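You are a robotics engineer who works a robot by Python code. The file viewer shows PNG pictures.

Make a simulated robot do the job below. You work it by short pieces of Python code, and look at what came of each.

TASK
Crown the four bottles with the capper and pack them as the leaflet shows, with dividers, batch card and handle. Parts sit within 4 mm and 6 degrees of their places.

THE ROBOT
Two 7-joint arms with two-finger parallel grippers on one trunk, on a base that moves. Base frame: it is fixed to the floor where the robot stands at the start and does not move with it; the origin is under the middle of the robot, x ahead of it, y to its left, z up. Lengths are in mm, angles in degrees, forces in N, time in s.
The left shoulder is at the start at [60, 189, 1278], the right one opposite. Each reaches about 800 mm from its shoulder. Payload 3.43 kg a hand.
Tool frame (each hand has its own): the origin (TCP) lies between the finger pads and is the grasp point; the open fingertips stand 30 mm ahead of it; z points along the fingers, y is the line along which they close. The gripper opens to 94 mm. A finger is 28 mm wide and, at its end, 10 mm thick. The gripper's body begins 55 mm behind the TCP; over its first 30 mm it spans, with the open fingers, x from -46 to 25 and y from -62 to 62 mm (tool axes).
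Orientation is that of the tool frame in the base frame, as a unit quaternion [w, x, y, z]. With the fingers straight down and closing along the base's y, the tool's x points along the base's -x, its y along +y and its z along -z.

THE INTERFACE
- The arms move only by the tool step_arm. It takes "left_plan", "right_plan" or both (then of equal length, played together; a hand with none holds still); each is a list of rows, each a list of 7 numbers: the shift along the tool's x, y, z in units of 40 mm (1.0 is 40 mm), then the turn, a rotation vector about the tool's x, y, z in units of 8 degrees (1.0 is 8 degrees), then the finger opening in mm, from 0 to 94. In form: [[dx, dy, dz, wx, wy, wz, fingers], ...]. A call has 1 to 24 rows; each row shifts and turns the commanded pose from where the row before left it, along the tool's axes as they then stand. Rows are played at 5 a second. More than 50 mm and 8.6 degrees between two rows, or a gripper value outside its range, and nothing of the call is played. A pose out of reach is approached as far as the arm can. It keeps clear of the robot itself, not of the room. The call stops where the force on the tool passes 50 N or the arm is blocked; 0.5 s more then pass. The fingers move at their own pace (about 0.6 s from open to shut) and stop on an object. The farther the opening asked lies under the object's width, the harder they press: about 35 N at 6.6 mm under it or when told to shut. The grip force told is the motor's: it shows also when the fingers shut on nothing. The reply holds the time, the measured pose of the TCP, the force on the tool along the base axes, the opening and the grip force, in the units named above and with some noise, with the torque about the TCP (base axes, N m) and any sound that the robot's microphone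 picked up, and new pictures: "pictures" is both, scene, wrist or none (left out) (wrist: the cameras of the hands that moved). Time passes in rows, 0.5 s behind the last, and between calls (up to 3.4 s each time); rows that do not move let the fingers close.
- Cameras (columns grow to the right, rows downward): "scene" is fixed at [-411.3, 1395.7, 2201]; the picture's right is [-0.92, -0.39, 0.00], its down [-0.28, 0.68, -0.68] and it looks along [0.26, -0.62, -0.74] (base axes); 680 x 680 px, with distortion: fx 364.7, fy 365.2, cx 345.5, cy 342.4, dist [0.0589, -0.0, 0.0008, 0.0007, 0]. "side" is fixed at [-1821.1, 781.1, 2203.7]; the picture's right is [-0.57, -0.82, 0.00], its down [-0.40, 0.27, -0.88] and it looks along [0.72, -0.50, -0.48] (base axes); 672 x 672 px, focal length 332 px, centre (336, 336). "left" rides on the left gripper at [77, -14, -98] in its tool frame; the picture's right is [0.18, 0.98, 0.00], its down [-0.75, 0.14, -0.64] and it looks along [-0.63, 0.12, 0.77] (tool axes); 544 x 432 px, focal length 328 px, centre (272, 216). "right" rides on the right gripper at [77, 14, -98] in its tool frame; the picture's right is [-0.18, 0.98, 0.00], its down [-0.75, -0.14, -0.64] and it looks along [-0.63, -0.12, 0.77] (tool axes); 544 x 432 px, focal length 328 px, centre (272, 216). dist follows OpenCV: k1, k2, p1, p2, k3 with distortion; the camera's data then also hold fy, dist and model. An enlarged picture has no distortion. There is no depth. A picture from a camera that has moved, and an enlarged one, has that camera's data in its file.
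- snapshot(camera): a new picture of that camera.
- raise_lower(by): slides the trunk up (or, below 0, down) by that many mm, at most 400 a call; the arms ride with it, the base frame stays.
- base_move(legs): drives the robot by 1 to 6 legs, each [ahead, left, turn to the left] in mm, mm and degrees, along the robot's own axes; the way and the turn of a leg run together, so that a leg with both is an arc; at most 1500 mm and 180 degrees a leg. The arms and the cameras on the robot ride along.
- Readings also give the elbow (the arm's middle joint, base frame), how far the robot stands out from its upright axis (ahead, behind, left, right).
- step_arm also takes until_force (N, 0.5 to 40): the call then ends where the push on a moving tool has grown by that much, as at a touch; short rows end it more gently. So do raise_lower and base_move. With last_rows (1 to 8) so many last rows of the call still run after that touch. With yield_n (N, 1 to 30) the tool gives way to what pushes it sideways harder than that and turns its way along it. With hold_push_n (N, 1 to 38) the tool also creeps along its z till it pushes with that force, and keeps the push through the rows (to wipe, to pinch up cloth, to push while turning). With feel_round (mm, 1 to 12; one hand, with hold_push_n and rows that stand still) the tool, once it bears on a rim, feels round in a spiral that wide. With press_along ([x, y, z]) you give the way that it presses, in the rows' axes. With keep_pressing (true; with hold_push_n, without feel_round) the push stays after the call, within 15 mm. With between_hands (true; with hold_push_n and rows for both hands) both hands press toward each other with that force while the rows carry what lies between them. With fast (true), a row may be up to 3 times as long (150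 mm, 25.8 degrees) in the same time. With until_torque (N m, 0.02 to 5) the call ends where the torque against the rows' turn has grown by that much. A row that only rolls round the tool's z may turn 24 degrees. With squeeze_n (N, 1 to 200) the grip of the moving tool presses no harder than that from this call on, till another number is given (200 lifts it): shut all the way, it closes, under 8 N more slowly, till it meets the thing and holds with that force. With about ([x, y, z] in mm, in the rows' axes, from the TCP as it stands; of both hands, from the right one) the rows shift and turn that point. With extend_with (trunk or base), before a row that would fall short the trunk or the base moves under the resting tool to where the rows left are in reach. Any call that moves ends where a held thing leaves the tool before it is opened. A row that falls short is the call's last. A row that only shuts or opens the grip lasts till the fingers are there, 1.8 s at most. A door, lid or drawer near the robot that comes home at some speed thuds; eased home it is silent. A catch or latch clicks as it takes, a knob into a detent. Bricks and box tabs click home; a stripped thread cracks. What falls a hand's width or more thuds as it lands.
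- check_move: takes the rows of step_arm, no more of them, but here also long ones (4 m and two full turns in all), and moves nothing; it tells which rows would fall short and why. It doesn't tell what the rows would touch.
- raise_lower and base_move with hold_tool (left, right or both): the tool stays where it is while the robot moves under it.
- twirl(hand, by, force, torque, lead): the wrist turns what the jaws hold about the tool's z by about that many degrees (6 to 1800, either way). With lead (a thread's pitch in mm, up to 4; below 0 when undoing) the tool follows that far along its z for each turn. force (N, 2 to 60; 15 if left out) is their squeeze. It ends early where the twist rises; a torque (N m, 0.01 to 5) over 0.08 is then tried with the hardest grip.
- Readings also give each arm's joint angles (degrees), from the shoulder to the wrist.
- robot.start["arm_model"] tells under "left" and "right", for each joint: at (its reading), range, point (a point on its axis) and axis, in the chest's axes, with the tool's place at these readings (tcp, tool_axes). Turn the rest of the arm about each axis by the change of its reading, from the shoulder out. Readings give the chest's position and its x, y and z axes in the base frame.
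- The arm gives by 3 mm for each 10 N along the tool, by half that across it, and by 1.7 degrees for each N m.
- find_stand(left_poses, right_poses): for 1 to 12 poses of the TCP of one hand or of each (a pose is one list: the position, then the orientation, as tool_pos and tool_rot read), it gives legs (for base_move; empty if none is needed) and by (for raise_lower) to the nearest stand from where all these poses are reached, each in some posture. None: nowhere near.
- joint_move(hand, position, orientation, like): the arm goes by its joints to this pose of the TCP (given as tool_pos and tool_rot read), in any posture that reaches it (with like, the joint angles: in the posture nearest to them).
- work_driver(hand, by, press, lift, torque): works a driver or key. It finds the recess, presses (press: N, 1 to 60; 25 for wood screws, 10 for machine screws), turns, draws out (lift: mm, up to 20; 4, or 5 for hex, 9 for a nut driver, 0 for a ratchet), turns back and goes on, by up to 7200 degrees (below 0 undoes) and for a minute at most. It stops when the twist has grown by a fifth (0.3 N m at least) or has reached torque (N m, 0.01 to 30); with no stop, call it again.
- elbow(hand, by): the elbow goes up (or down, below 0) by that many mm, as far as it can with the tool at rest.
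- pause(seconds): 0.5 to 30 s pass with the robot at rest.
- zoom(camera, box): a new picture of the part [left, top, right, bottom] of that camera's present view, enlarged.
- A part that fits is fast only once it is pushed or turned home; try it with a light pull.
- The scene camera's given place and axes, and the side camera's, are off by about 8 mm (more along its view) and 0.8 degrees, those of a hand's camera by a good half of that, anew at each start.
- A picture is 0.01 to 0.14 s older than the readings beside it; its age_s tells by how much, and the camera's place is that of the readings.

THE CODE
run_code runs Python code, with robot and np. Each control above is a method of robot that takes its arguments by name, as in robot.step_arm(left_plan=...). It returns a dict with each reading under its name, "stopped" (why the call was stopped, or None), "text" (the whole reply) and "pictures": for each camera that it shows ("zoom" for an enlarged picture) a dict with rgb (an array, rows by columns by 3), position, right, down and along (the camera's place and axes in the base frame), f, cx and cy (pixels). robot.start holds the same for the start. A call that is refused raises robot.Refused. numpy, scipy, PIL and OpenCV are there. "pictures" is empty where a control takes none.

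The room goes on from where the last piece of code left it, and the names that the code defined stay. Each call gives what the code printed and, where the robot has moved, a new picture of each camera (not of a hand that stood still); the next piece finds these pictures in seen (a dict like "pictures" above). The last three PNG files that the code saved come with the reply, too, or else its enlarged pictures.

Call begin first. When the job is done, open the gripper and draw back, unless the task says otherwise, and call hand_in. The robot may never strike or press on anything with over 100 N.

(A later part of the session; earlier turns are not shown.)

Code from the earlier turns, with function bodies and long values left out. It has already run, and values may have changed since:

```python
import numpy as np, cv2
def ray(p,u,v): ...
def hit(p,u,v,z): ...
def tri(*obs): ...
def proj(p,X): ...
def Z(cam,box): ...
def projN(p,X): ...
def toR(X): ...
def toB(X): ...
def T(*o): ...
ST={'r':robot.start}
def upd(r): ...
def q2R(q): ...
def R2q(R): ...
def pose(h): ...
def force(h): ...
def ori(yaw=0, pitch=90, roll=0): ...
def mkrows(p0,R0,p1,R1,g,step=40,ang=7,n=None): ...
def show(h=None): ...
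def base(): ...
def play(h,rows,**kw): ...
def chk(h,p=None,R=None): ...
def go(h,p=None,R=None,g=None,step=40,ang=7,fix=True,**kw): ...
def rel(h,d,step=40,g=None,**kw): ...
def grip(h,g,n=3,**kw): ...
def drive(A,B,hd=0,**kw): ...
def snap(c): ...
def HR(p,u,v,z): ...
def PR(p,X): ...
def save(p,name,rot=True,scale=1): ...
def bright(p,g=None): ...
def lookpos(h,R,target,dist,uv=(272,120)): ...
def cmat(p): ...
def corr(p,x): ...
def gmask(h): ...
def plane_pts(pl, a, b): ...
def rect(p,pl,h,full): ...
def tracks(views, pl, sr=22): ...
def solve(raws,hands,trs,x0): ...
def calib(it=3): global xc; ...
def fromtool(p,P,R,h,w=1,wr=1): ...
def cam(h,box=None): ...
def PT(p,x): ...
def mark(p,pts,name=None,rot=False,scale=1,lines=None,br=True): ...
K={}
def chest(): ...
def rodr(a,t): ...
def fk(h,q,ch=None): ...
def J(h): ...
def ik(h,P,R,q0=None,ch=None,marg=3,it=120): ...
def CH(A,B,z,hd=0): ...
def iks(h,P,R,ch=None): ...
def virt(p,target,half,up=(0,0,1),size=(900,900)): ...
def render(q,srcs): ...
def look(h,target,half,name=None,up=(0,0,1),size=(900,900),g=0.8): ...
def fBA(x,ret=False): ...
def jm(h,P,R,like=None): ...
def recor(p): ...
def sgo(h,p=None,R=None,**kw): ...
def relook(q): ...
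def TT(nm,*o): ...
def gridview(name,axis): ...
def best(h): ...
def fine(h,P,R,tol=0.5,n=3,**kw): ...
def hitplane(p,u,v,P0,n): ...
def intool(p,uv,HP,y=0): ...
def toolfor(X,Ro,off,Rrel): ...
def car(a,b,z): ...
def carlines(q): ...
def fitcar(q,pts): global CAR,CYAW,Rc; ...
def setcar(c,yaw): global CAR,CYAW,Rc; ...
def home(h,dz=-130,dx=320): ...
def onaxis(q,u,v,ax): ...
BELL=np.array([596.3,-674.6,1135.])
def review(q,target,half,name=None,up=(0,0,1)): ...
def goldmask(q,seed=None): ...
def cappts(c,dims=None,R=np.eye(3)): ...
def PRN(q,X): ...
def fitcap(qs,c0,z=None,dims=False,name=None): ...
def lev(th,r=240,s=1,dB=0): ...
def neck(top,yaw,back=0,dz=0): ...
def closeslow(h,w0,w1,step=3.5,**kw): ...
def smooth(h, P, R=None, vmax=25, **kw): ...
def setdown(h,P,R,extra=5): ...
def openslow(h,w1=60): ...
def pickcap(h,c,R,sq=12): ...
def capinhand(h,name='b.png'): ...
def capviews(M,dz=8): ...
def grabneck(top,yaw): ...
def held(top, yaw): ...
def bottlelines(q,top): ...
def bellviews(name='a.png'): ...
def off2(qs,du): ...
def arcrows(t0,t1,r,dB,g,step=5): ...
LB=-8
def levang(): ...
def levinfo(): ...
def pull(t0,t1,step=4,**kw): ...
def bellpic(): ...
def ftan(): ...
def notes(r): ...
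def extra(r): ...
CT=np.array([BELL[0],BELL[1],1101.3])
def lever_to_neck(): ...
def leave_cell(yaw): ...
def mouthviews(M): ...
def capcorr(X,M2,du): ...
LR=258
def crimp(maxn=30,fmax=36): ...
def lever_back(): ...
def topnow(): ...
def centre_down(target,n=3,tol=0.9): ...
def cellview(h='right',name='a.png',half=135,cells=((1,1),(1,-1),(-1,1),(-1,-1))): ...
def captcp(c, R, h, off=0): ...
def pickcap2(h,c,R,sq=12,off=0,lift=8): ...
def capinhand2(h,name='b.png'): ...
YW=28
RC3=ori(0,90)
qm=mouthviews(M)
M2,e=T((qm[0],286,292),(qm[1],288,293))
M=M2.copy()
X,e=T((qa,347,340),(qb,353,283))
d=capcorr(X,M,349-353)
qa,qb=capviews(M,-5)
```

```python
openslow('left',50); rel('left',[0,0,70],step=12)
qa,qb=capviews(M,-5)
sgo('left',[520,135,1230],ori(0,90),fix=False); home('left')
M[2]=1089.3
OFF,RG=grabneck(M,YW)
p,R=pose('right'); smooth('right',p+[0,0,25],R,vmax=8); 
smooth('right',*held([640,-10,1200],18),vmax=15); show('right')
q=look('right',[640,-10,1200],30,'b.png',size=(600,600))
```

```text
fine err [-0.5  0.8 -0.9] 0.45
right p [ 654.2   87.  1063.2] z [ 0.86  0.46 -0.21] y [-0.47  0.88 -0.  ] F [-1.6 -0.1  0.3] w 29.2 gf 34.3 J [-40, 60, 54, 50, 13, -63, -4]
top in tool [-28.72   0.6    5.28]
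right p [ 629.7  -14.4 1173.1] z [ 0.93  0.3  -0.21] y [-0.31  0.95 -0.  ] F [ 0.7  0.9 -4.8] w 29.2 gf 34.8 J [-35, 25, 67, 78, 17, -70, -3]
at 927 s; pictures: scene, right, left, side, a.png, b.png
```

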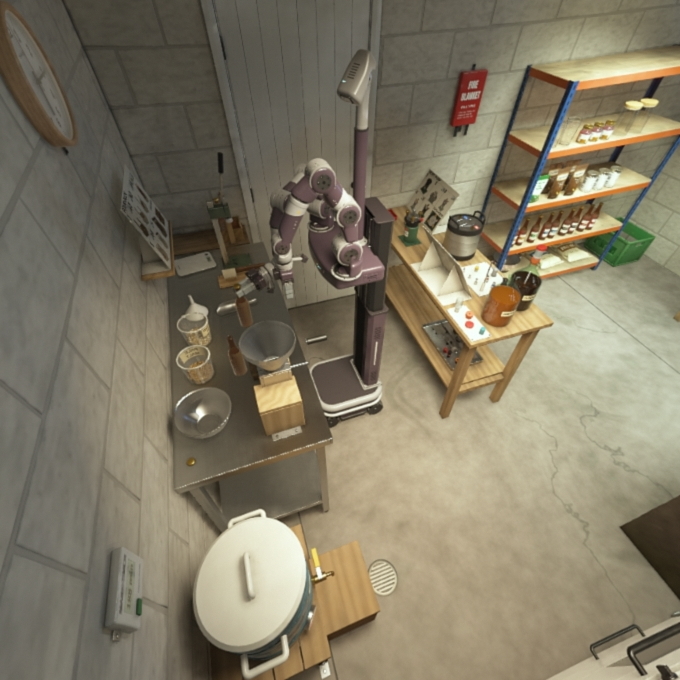

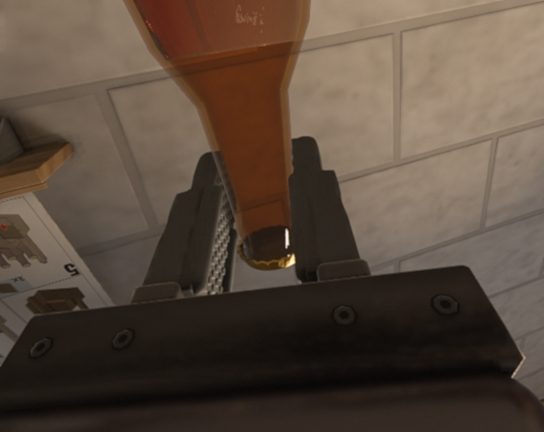

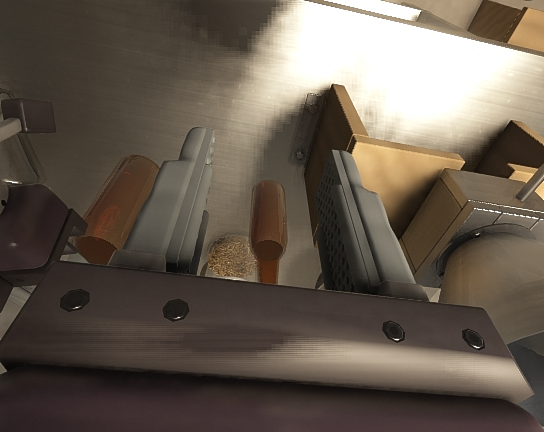

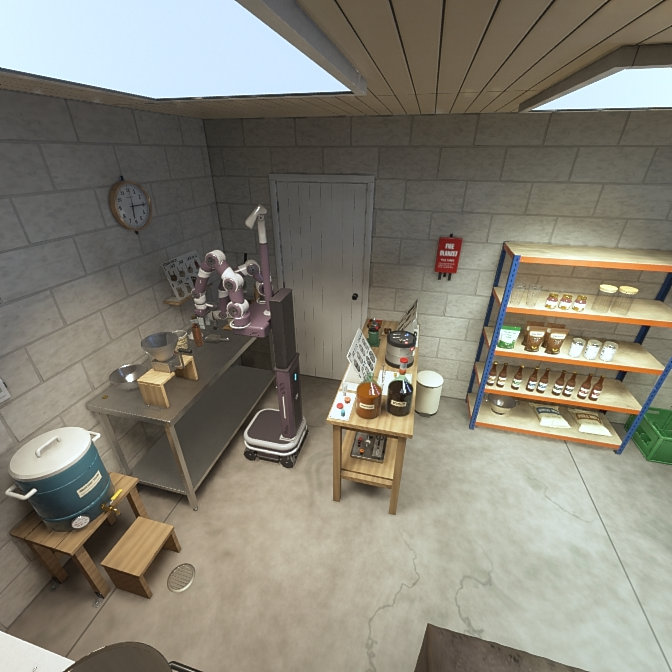

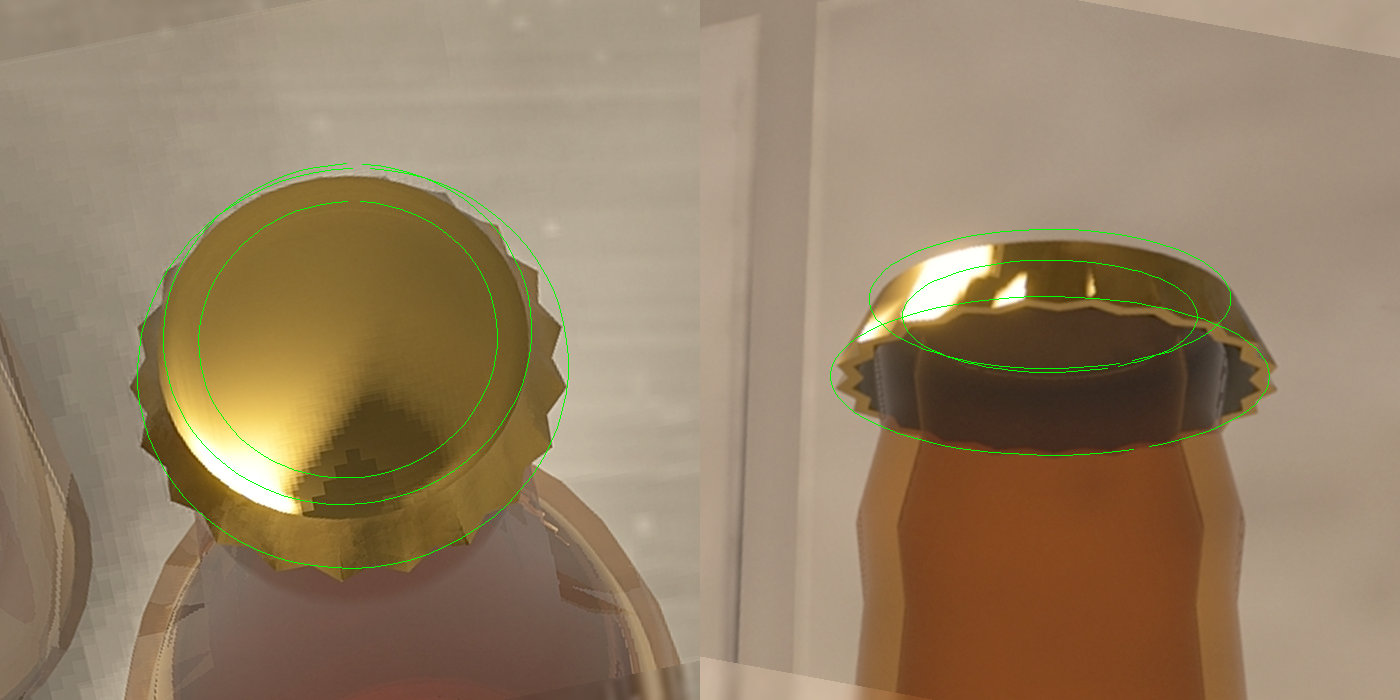

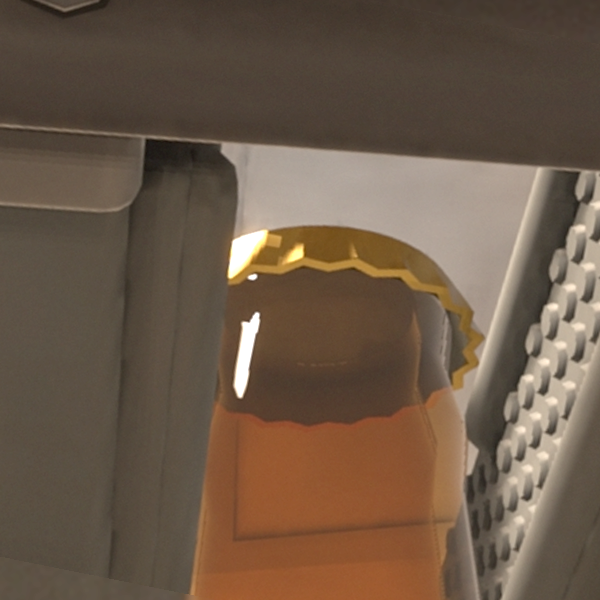

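```python
OFF[1]=0.0
def to_capper():
    x=toR(ST['r']['robot x, y, heading'][:2]+[0] if isinstance(ST['r']['robot x, y, heading'],list) else [*ST['r']['robot x, y, heading'][:2],0])
    drive(-40,x[1],0); drive(-40,-700,0)
    smooth('right',*held([480,-675,1112],18))
    sgo('left',[510,-450,1150],ori(-72,52),g=94)
    r=smooth('right',*held([560,-674.6,1109],18),until_force=3)
    if r['stopped']: raise RuntimeError('touch')
    show()
    return look('left',[580,-675,1060],130,'a.png')
q=to_capper()
```

```text
base [-43.57 -60.35] -0.29999999999999716 chest z 1376.0 trunk [-949.0, 41.0] t 928.8
base [ -43.02 -693.69] -0.8999999999999986 chest z 1376.6 trunk [-949.0, 41.0] t 932.5
left p [ 508.5 -451.  1150.5] z [ 0.19 -0.58 -0.79] y [ 0.95  0.31 -0.  ] F [-0.3  0.4 -0.1] w 93.7 gf 0.0 J [22, 44, 32, 63, 49, 55, -127]
right p [ 549.5 -680.3 1081.4] z [ 0.93  0.3  -0.21] y [-0.3   0.95  0.  ] F [ 1.2  0.5 -4.9] w 29.2 gf 34.7 J [-23, 54, 57, 54, 4, -63, -1]
at 941 s; pictures: scene, right, left, side, a.png
```

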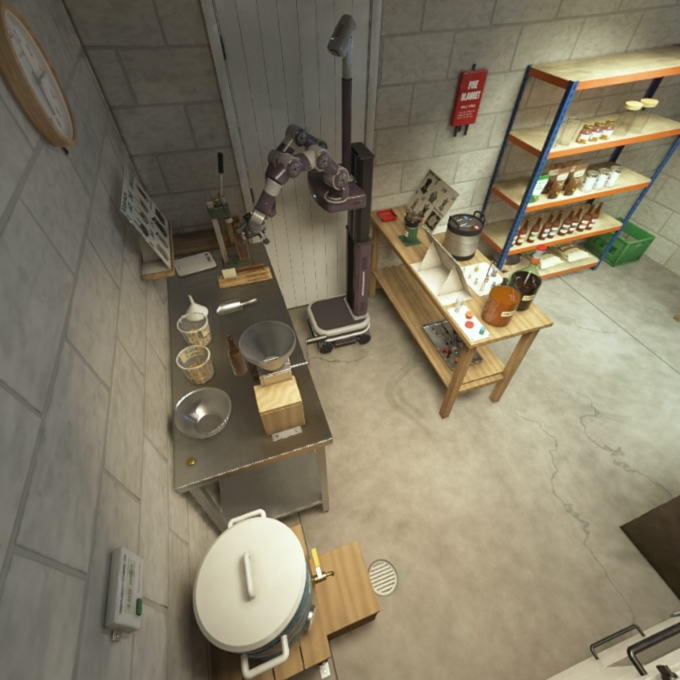

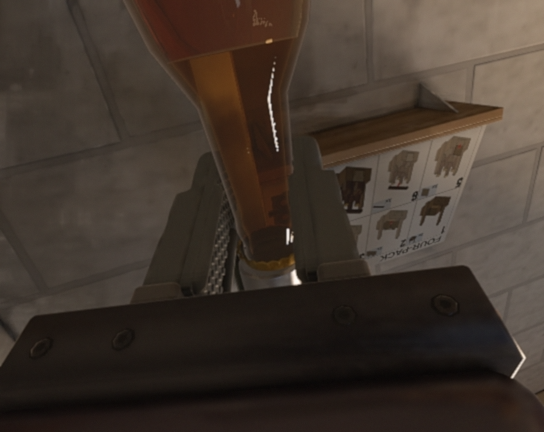

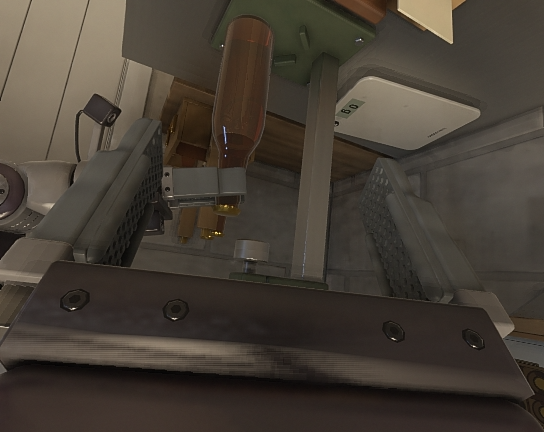

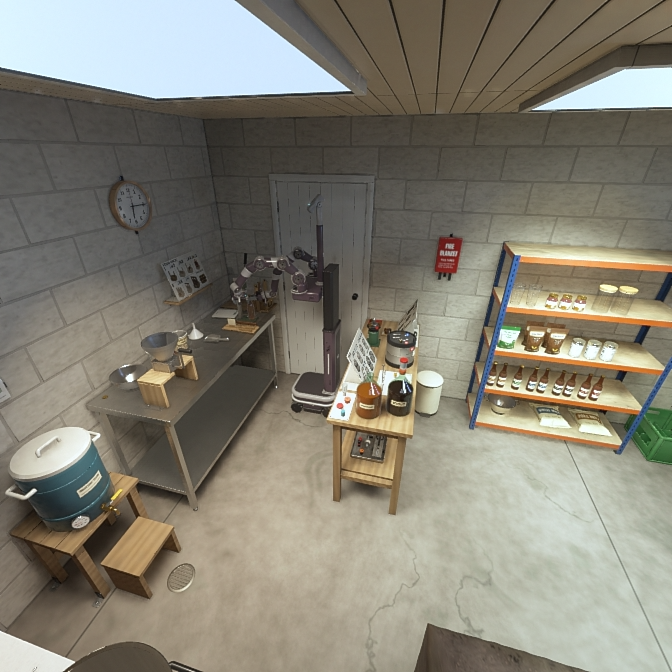

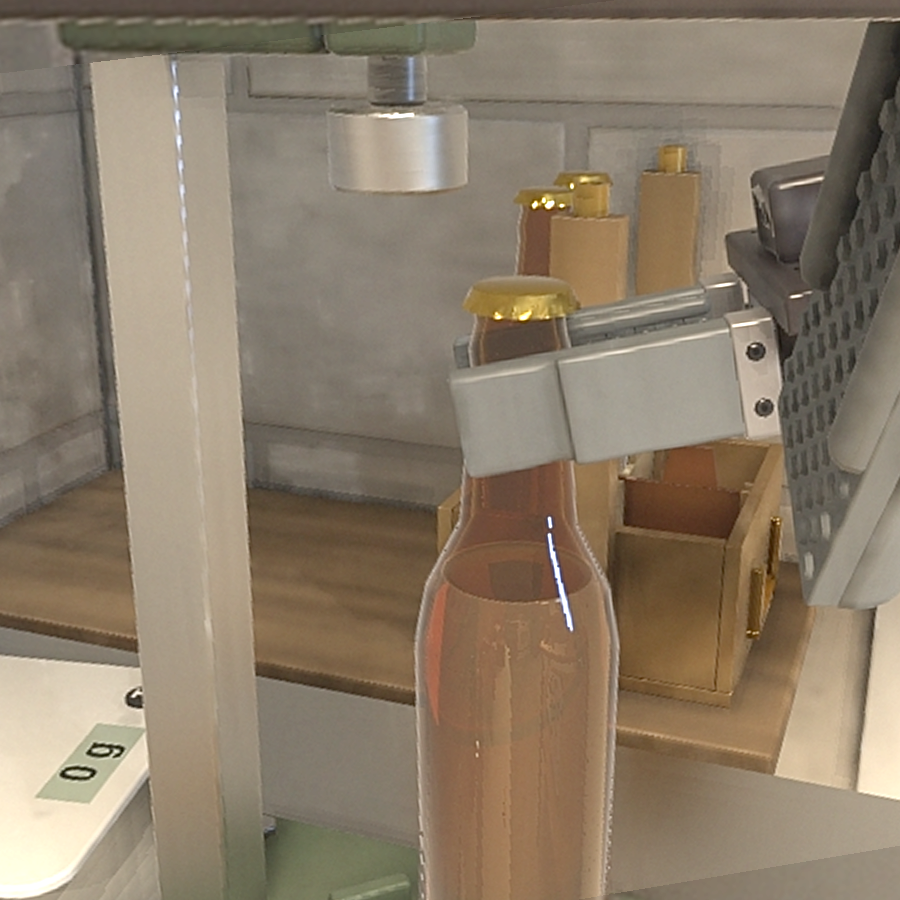

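```python
def under_bell():
    P,R=held([BELL[0]+0.5,BELL[1]+0.2,1107],18)
    r=smooth('right',P,R,vmax=8,until_force=3); show('right')
    fine('right',P,R,n=1,tol=0.6,until_force=3)
    r=rel('right',[0,0,-11],step=1.5,until_force=4); show('right')
    print('top',topnow())
    if r['stopped']:
        openslow('right',60)
        sgo('right',*neck(CT,18,back=90),step=15,until_force=3)
        return bellviews()
qs=under_bell()
```

```text
right p [ 586.5 -678.8 1082.3] z [ 0.93  0.31 -0.21] y [-0.32  0.95 -0.  ] F [-0.4  0.3 -5. ] w 29.2 gf 33.8 J [-21, 60, 51, 48, 2, -57, -1]
fine err [ 0.6 -1.4  0.1] 0.35
  >> stopped in row 7 (right hand): the force on the tool changed by as much as was asked; the commanded pose now l | 
right p [ 585.3 -676.1 1074.4] z [ 0.93  0.3  -0.2 ] y [-0.31  0.95 -0.01] F [-0.8 -0.5 -3.4] w 29.2 gf 34.6 J [-21, 62, 51, 47, 2, -58, -1]
top [ 594.98 -673.89 1101.19]
at 952 s; pictures: scene, right, side, a.png
```

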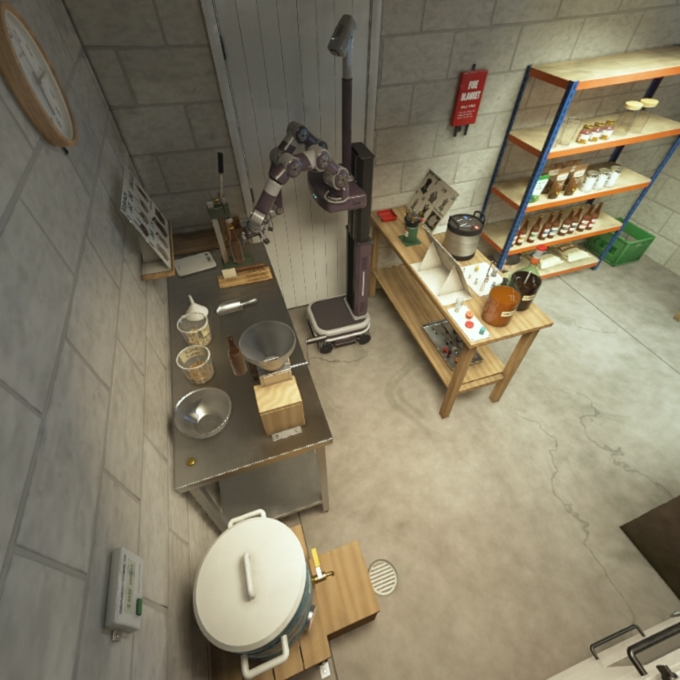

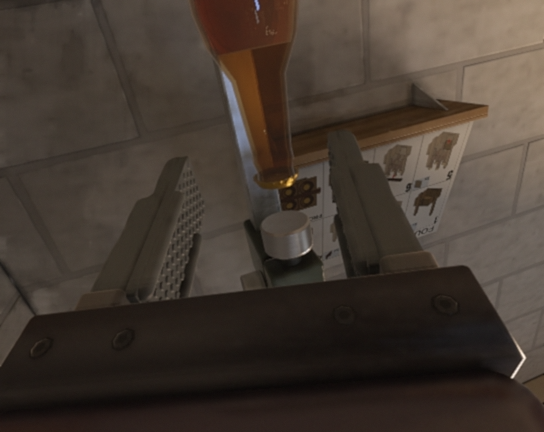

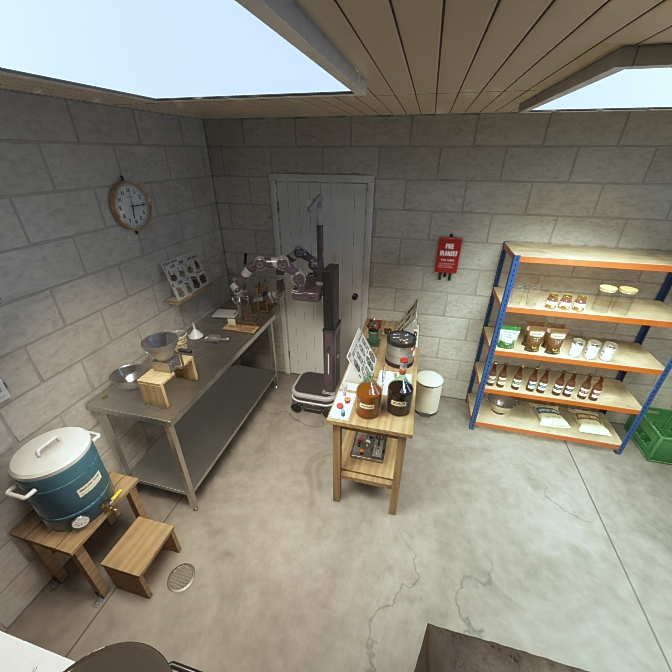

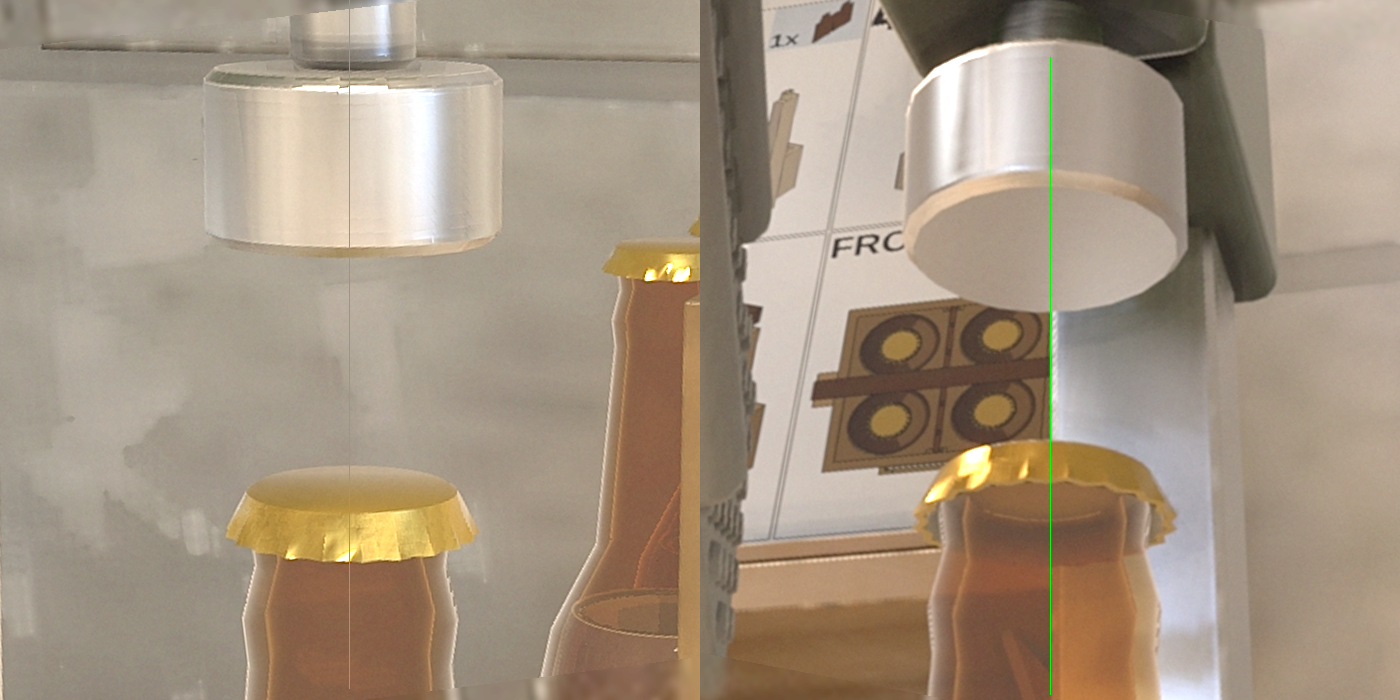

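```python
def to_lever():
    sgo('right',[450,-780,1200],ori(25,10),fix=False); drive(10,-700,0,hold_tool='left')
    sgo('right',[490,-810,1330],ori(60,5),fix=False)
    sgo('right',*lev(12.4,LR,-1,-85),g=60)
    sgo('right',*lev(12.4,LR,-1,LB),step=20,until_force=4); grip('right',40,4,squeeze_n=18); levinfo()
    return pull(12.4,88,until_force=15)
r=to_lever()
save(bellpic(),'a.png',False)
```

```text
base [  11.83 -691.81] 0.0 chest z 1377.7 trunk [-949.0, 41.0] t 955.7
ang 12.6 r 258.2 Ftan -0.8 Frad 1.4 FB 0.9 w 39.5 gf 0.0 [4, 30, 32, 58, -92, -94, 47]
ang 88.3 r 257.6 Ftan 2.1 Frad -0.7 FB -2.7 w 39.9 gf 1.4 [7, 18, 80, 72, -98, -91, -77]
at 981 s; pictures: scene, right, side, a.png
```

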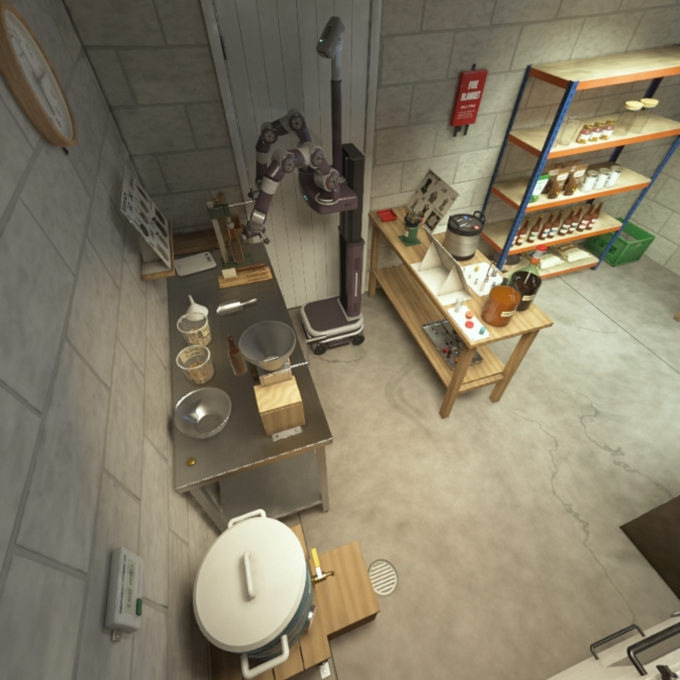

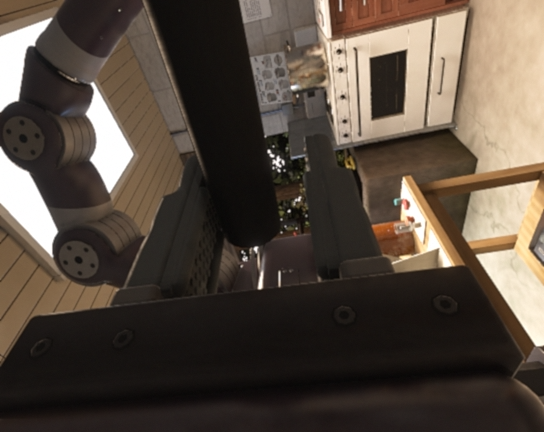

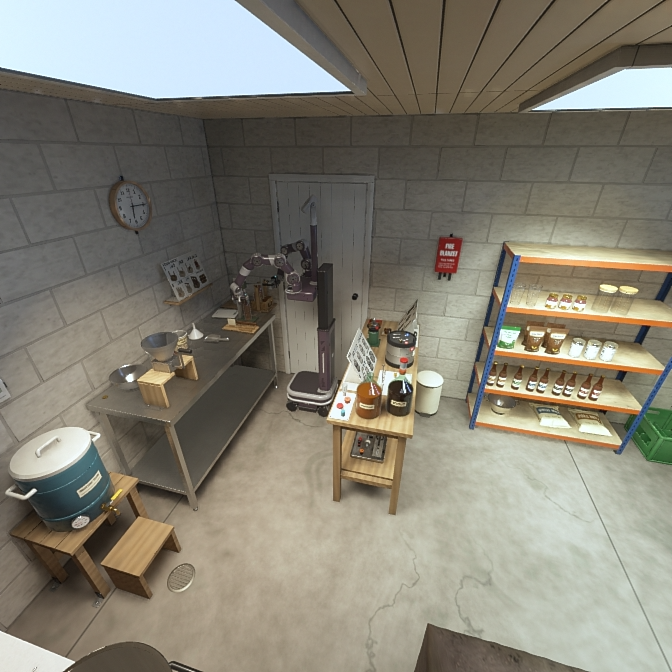

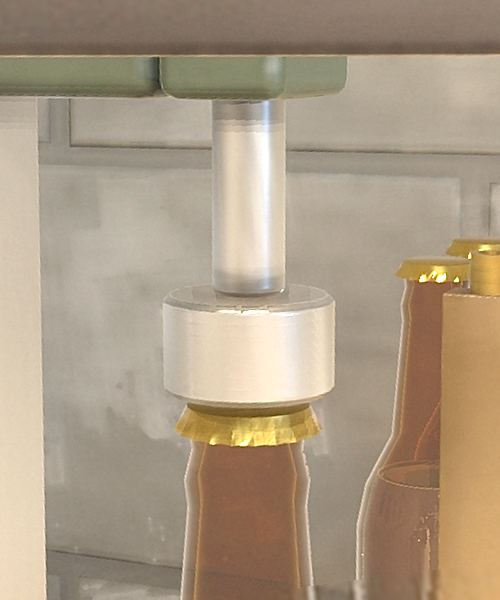

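```python
r=crimp()
save(bellpic(),'a.png',False)
```

```text
89.3 ang 89.2 r 259.7 Ftan 2.4 Frad -0.4 FB -2.0 w 39.9 gf 0.9 [7, 19, 80, 70, -98, -91, -78]
90.3 ang 90.4 r 258.0 Ftan 2.3 Frad -0.3 FB -2.1 w 39.9 gf 1.1 [7, 20, 80, 70, -98, -92, -80]
91.3 ang 91.5 r 259.6 Ftan 2.9 Frad 0.7 FB -2.0 w 39.9 gf 1.2 [7, 21, 80, 69, -98, -91, -81]
92.3 ang 92.2 r 259.9 Ftan 2.3 Frad -0.9 FB -1.1 w 39.9 gf 1.3 [7, 22, 81, 68, -98, -91, -82]
93.3 ang 93.2 r 259.3 Ftan 2.0 Frad -1.2 FB -0.7 w 39.9 gf 1.6 [8, 22, 81, 67, -98, -91, -83]
94.3 ang 93.9 r 259.2 Ftan 2.8 Frad -0.4 FB -1.9 w 39.9 gf 1.6 [7, 24, 81, 66, -98, -91, -84]
95.3 ang 95.0 r 259.5 Ftan 4.6 Frad -0.4 FB -1.5 w 40.6 gf 2.4 [7, 24, 81, 65, -98, -91, -85]
96.3 ang 96.0 r 259.7 Ftan 8.0 Frad -0.7 FB -1.1 w 40.9 gf 4.2 [7, 25, 81, 64, -97, -91, -87]
96.8 ang 96.1 r 259.6 Ftan 10.5 Frad -0.9 FB -2.1 w 40.9 gf 5.9 [7, 26, 81, 63, -97, -91, -87]
97.3 ang 96.6 r 259.6 Ftan 15.0 Frad -0.7 FB -0.4 w 41.7 gf 7.5 [8, 27, 81, 63, -98, -91, -87]
97.8 ang 96.9 r 259.2 Ftan 17.6 Frad -3.1 FB 0.9 w 42.1 gf 9.6 [8, 27, 81, 63, -98, -91, -88]
98.3 ang 97.2 r 260.1 Ftan 21.0 Frad -1.2 FB 0.1 w 42.5 gf 10.1 [7, 28, 81, 62, -97, -92, -88]
98.6 ang 97.4 r 259.4 Ftan 23.0 Frad -1.7 FB 0.4 w 43.0 gf 11.7 [7, 28, 81, 62, -98, -92, -88]
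98.9 ang 97.3 r 258.8 Ftan 24.5 Frad -2.2 FB 1.7 w 43.4 gf 12.4 [7, 28, 81, 61, -98, -92, -89]
99.2 ang 97.8 r 258.7 Ftan 27.4 Frad -1.6 FB 0.2 w 43.5 gf 13.6 [7, 29, 81, 61, -98, -92, -89]
99.5 ang 96.3 r 257.7 Ftan 15.1 Frad 0.2 FB 1.2 w 59.7 gf 6.9 [7, 28, 81, 62, -97, -92, -88]
['heard: snap', 'stopped in row 2 (right hand): the force on the tool passed its limit at 64 N (the readings are from after the stop); the commanded pose is now the measured one'] stopped in row 2 (right hand): the force on the tool passed its limit at 64 N (the readings are from after the stop); the commanded pose is now the measured one
at 991 s; hardest force stop 64 N; pictures: scene, right, side, a.png
```

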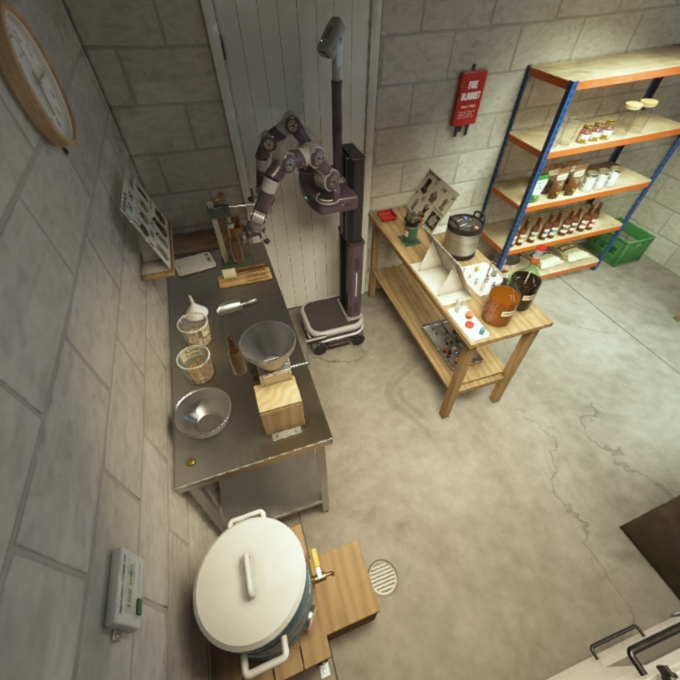

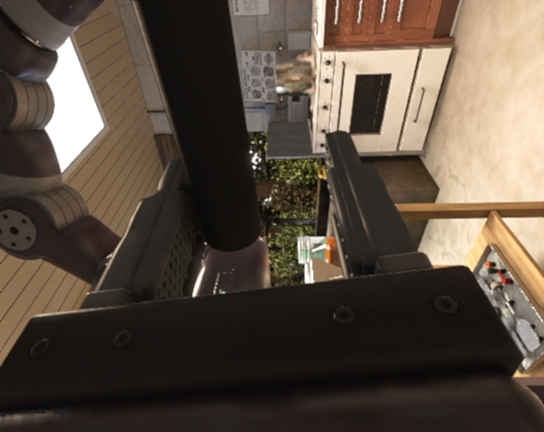

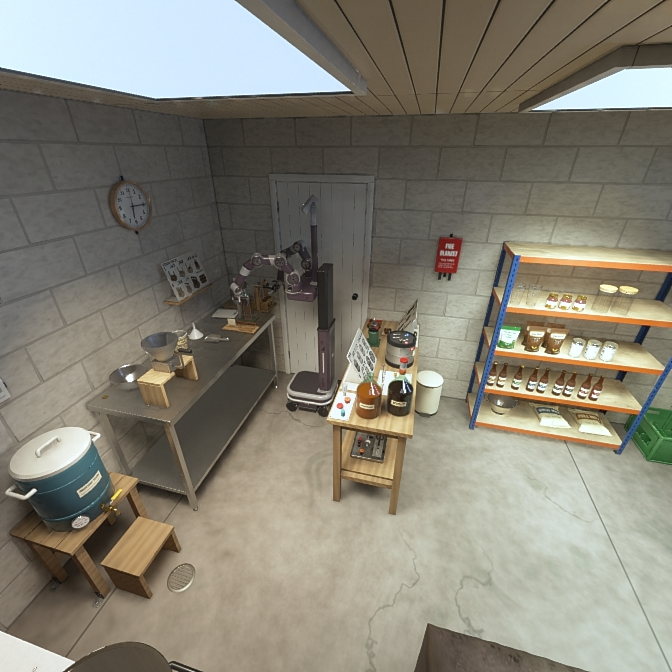

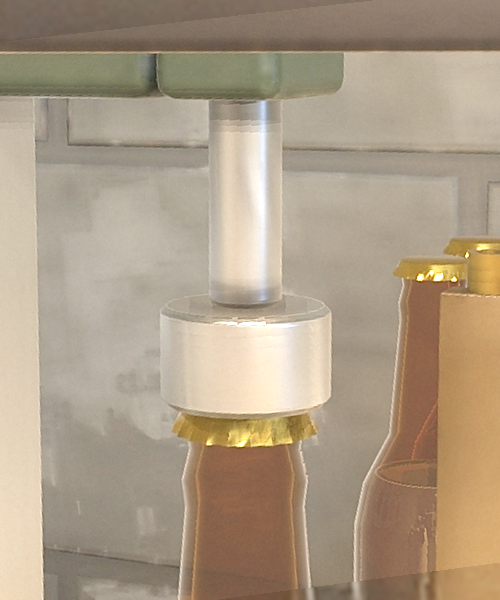

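```python
lever_back()
def out_of_capper(d=(0,0,0)):
    global OFF,RG
    lever_to_neck(); OFF,RG=grabneck(CT+np.array(d),18)
    rel('right',[0,0,7],step=3); show('right')
    smooth('right',*held([490,-680,1109],18),vmax=15)
    smooth('right',*held([490,-700,1220],18))
    smooth('right',*held([480,-900,1220],0))
    smooth('right',*held([490,-1000,1218],-8))
    sgo('left',[430,-520,1170],ori(-50,62),fix=False); sgo('left',[400,-760,1110],ori(-45,60))
    show()
out_of_capper()
q=look('left',car(-20,-20,990),130,size=(900,900)); K['c']=q
mark(q,[],'a.png',lines=carlines(q)+bottlelines(q,topnow()),br=False)
```

```text
ang 90.4 r 255.5 Ftan 2.1 Frad -0.5 FB 1.0 w 41.2 gf 1.9 [7, 21, 80, 68, -98, -92, -81]
ang 88.5 r 256.5 Ftan 2.1 Frad -0.1 FB -0.3 w 41.2 gf 1.3 [8, 18, 79, 71, -97, -91, -77]
ang 11.2 r 255.9 Ftan 0.6 Frad -0.2 FB -0.7 w 40.3 gf 0.0 [4, 32, 28, 58, -92, -94, 49]
ang 11.1 r 255.3 Ftan -0.3 Frad -0.2 FB -0.4 w 59.6 gf 0.0 [4, 32, 28, 58, -92, -94, 49]
fine err [0.4 0.1 0.4] 0.41
right p [ 583.7 -678.1 1074.9] z [ 0.93  0.31 -0.2 ] y [-0.31  0.95 -0.01] F [-1.7 -0.1  3.6] w 29.2 gf 34.8 J [-24, 56, 56, 57, 6, -67, -2]
top in tool [-28.7   -0.17   6.89]
right p [ 584.5 -677.4 1080.4] z [ 0.93  0.3  -0.21] y [-0.31  0.95 -0.01] F [-0.5 -0.2 -5.9] w 29.2 gf 34.3 J [-24, 54, 57, 58, 6, -67, -2]
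left p [ 400.7 -761.3 1109.3] z [ 0.36 -0.36 -0.86] y [ 0.71  0.71 -0.  ] F [-0.6 -0.3  0.2] w 93.7 gf 0.2 J [-35, -2, 87, 68, 119, 6, -127]
right p [  476.2 -1002.3  1193.7] z [ 0.97 -0.13 -0.21] y [ 0.13  0.99 -0.01] F [ 0.7 -0.2 -4.7] w 29.2 gf 34.9 J [24, 13, 72, 97, -16, -80, -1]
at 1031 s; pictures: scene, right, left, side, a.png
```

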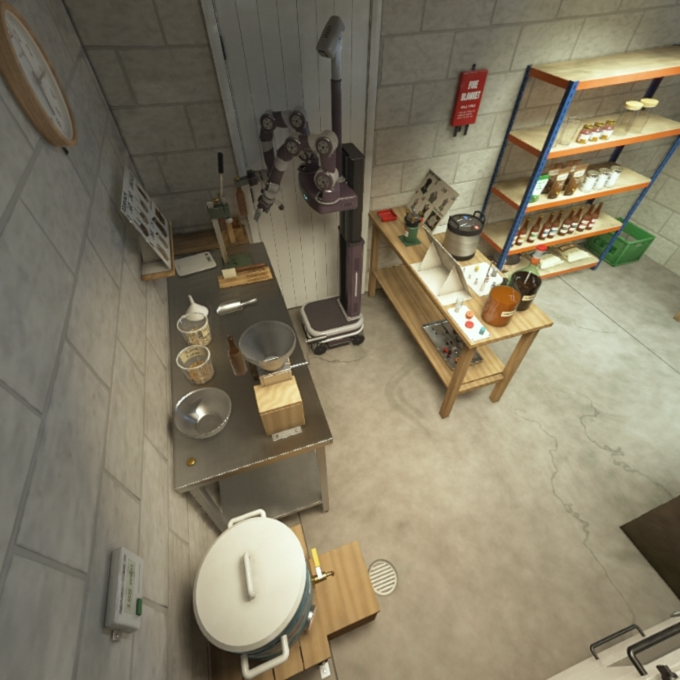

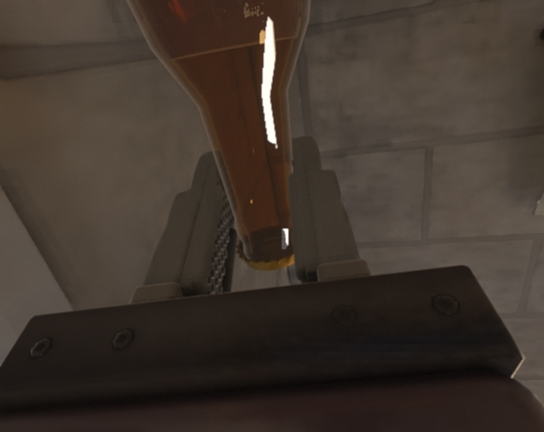

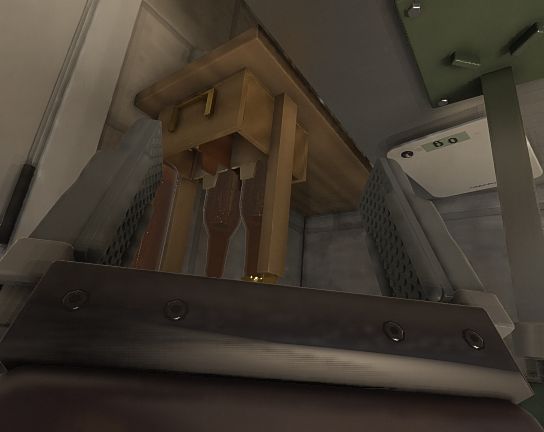

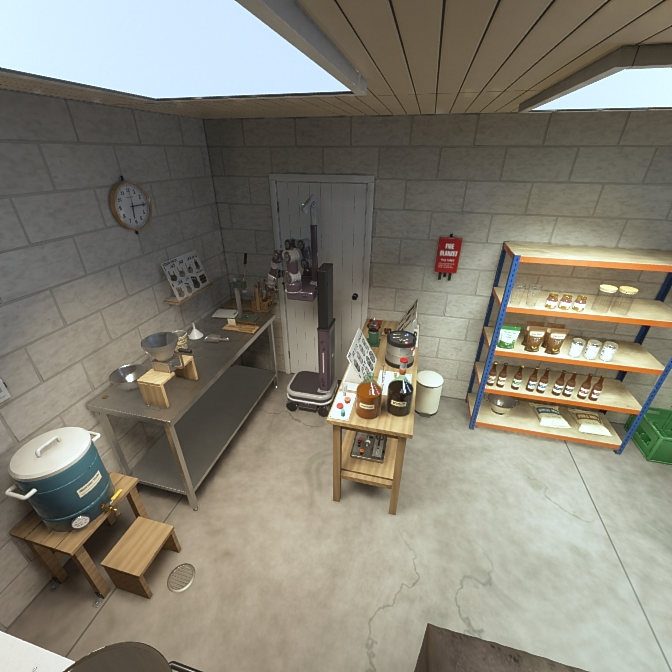

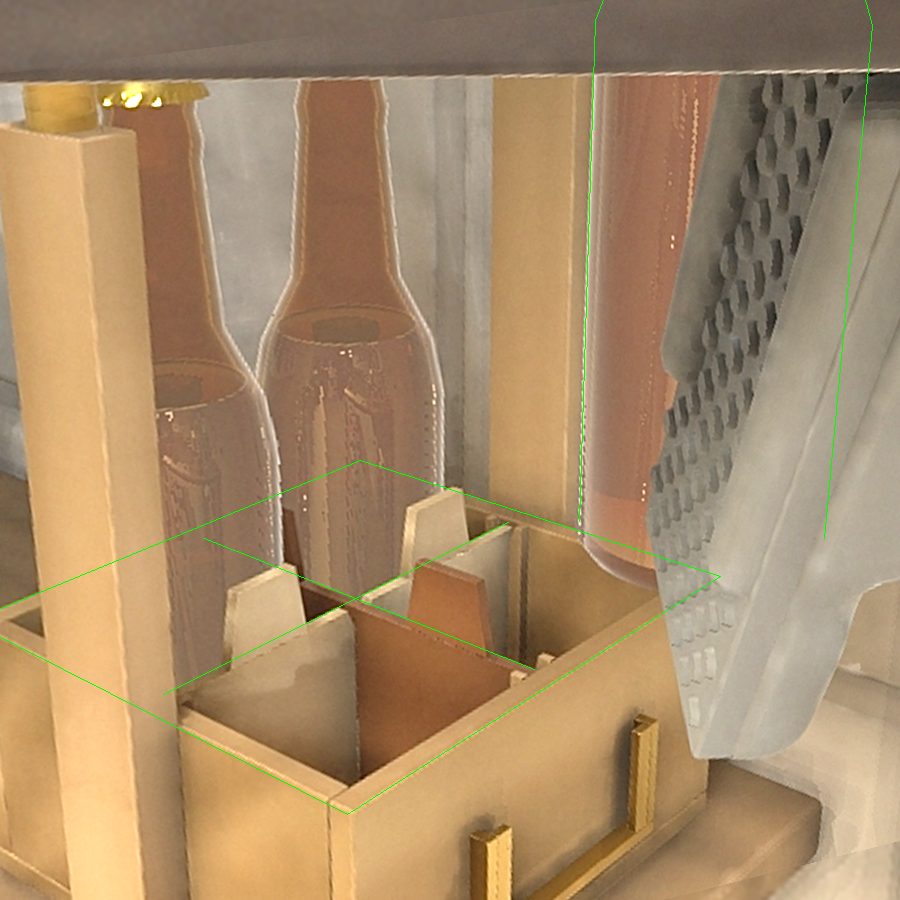

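```python
NR=car(-34.9,-38.5,1205); print(NR)
P,R=held(NR+[-1.5,0,0],-8); r=smooth('right',P,R,vmax=15,until_force=2.5); fine('right',P,R,n=1,tol=0.6,until_force=2.5); show('right')
top=topnow(); print(top)
q=look('left',car(-25,-25,985),95,size=(900,900)); K['c']=q
mark(q,[],'a.png',lines=carlines(q)+bottlelines(q,np.r_[NR[:2],top[2]]),br=False)
```

```text
[  564.67 -1035.59  1205.  ]
fine err [2.8 1.1 0.7] 0.29
right p [  547.3 -1034.8  1178.4] z [ 0.97 -0.13 -0.2 ] y [ 0.13  0.99 -0.01] F [ 0.7  0.  -5.5] w 29.2 gf 34.3 J [24, 26, 64, 82, -17, -70, 2]
[  560.35 -1036.7   1204.34]
at 1036 s; pictures: scene, right, side, a.png
```

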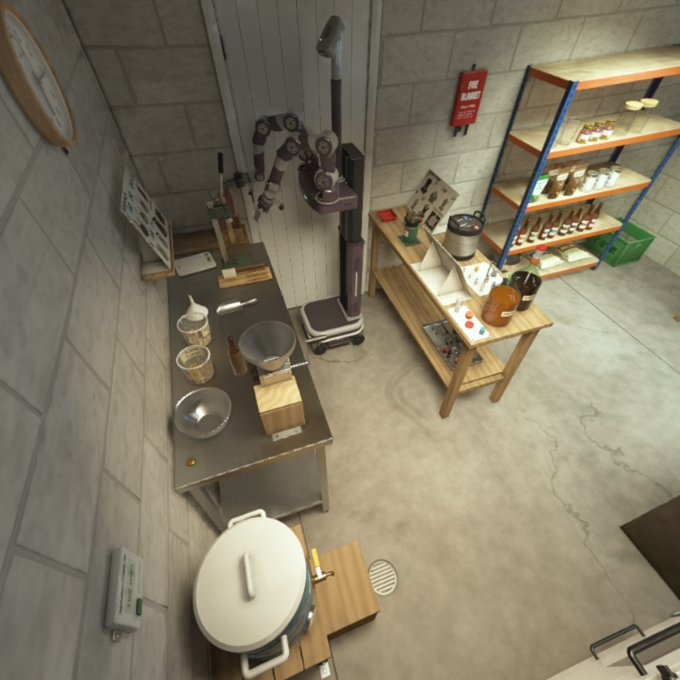

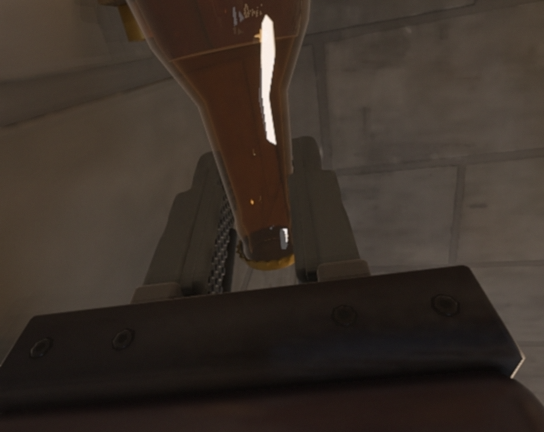

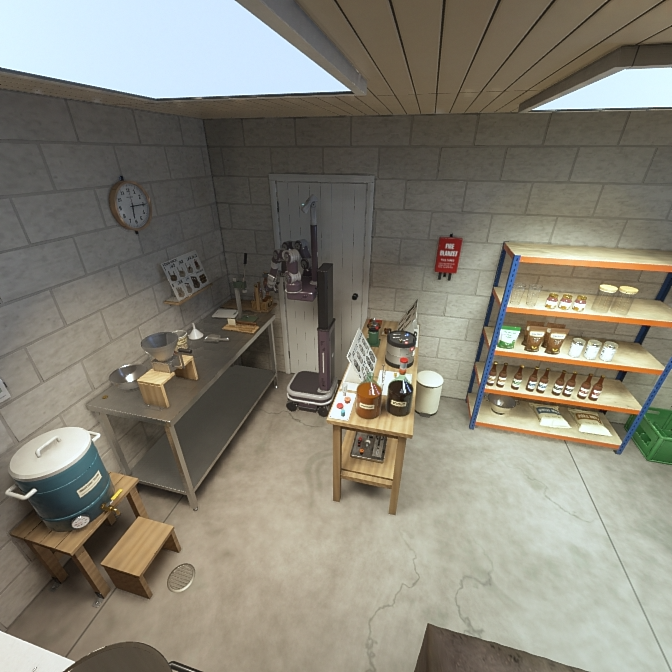

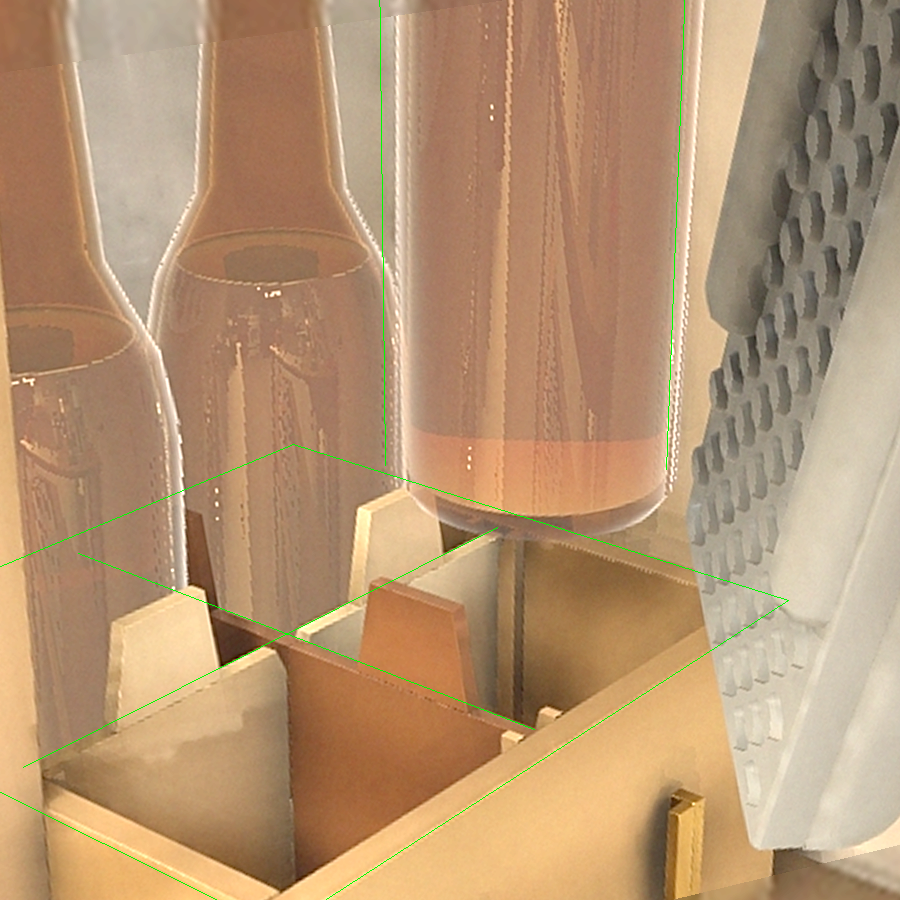

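```python
def steer(target,dz,step=5,uf=2.5):
    d=np.r_[(target-topnow())[:2],dz]; r=rel('right',d,step=step,until_force=uf); print('top',topnow().round(1),force('right').round(1)); return r
TG=NR+[-1,-0.3,0]
r=steer(TG,0,2); r=steer(TG,-25)
q=look('left',car(-25,-25,985),95,size=(900,900)); K['c']=q
mark(q,[],'a.png',lines=carlines(q)+bottlelines(q,np.r_[NR[:2],topnow()[2]]),br=False)
```

```text
top [  565.8 -1034.2  1204.1] [ 0.8  0.3 -4.3]
top [  563.7 -1035.6  1179.4] [-0.1 -0.3 -5.3]
at 1038 s; pictures: scene, right, side, a.png
```

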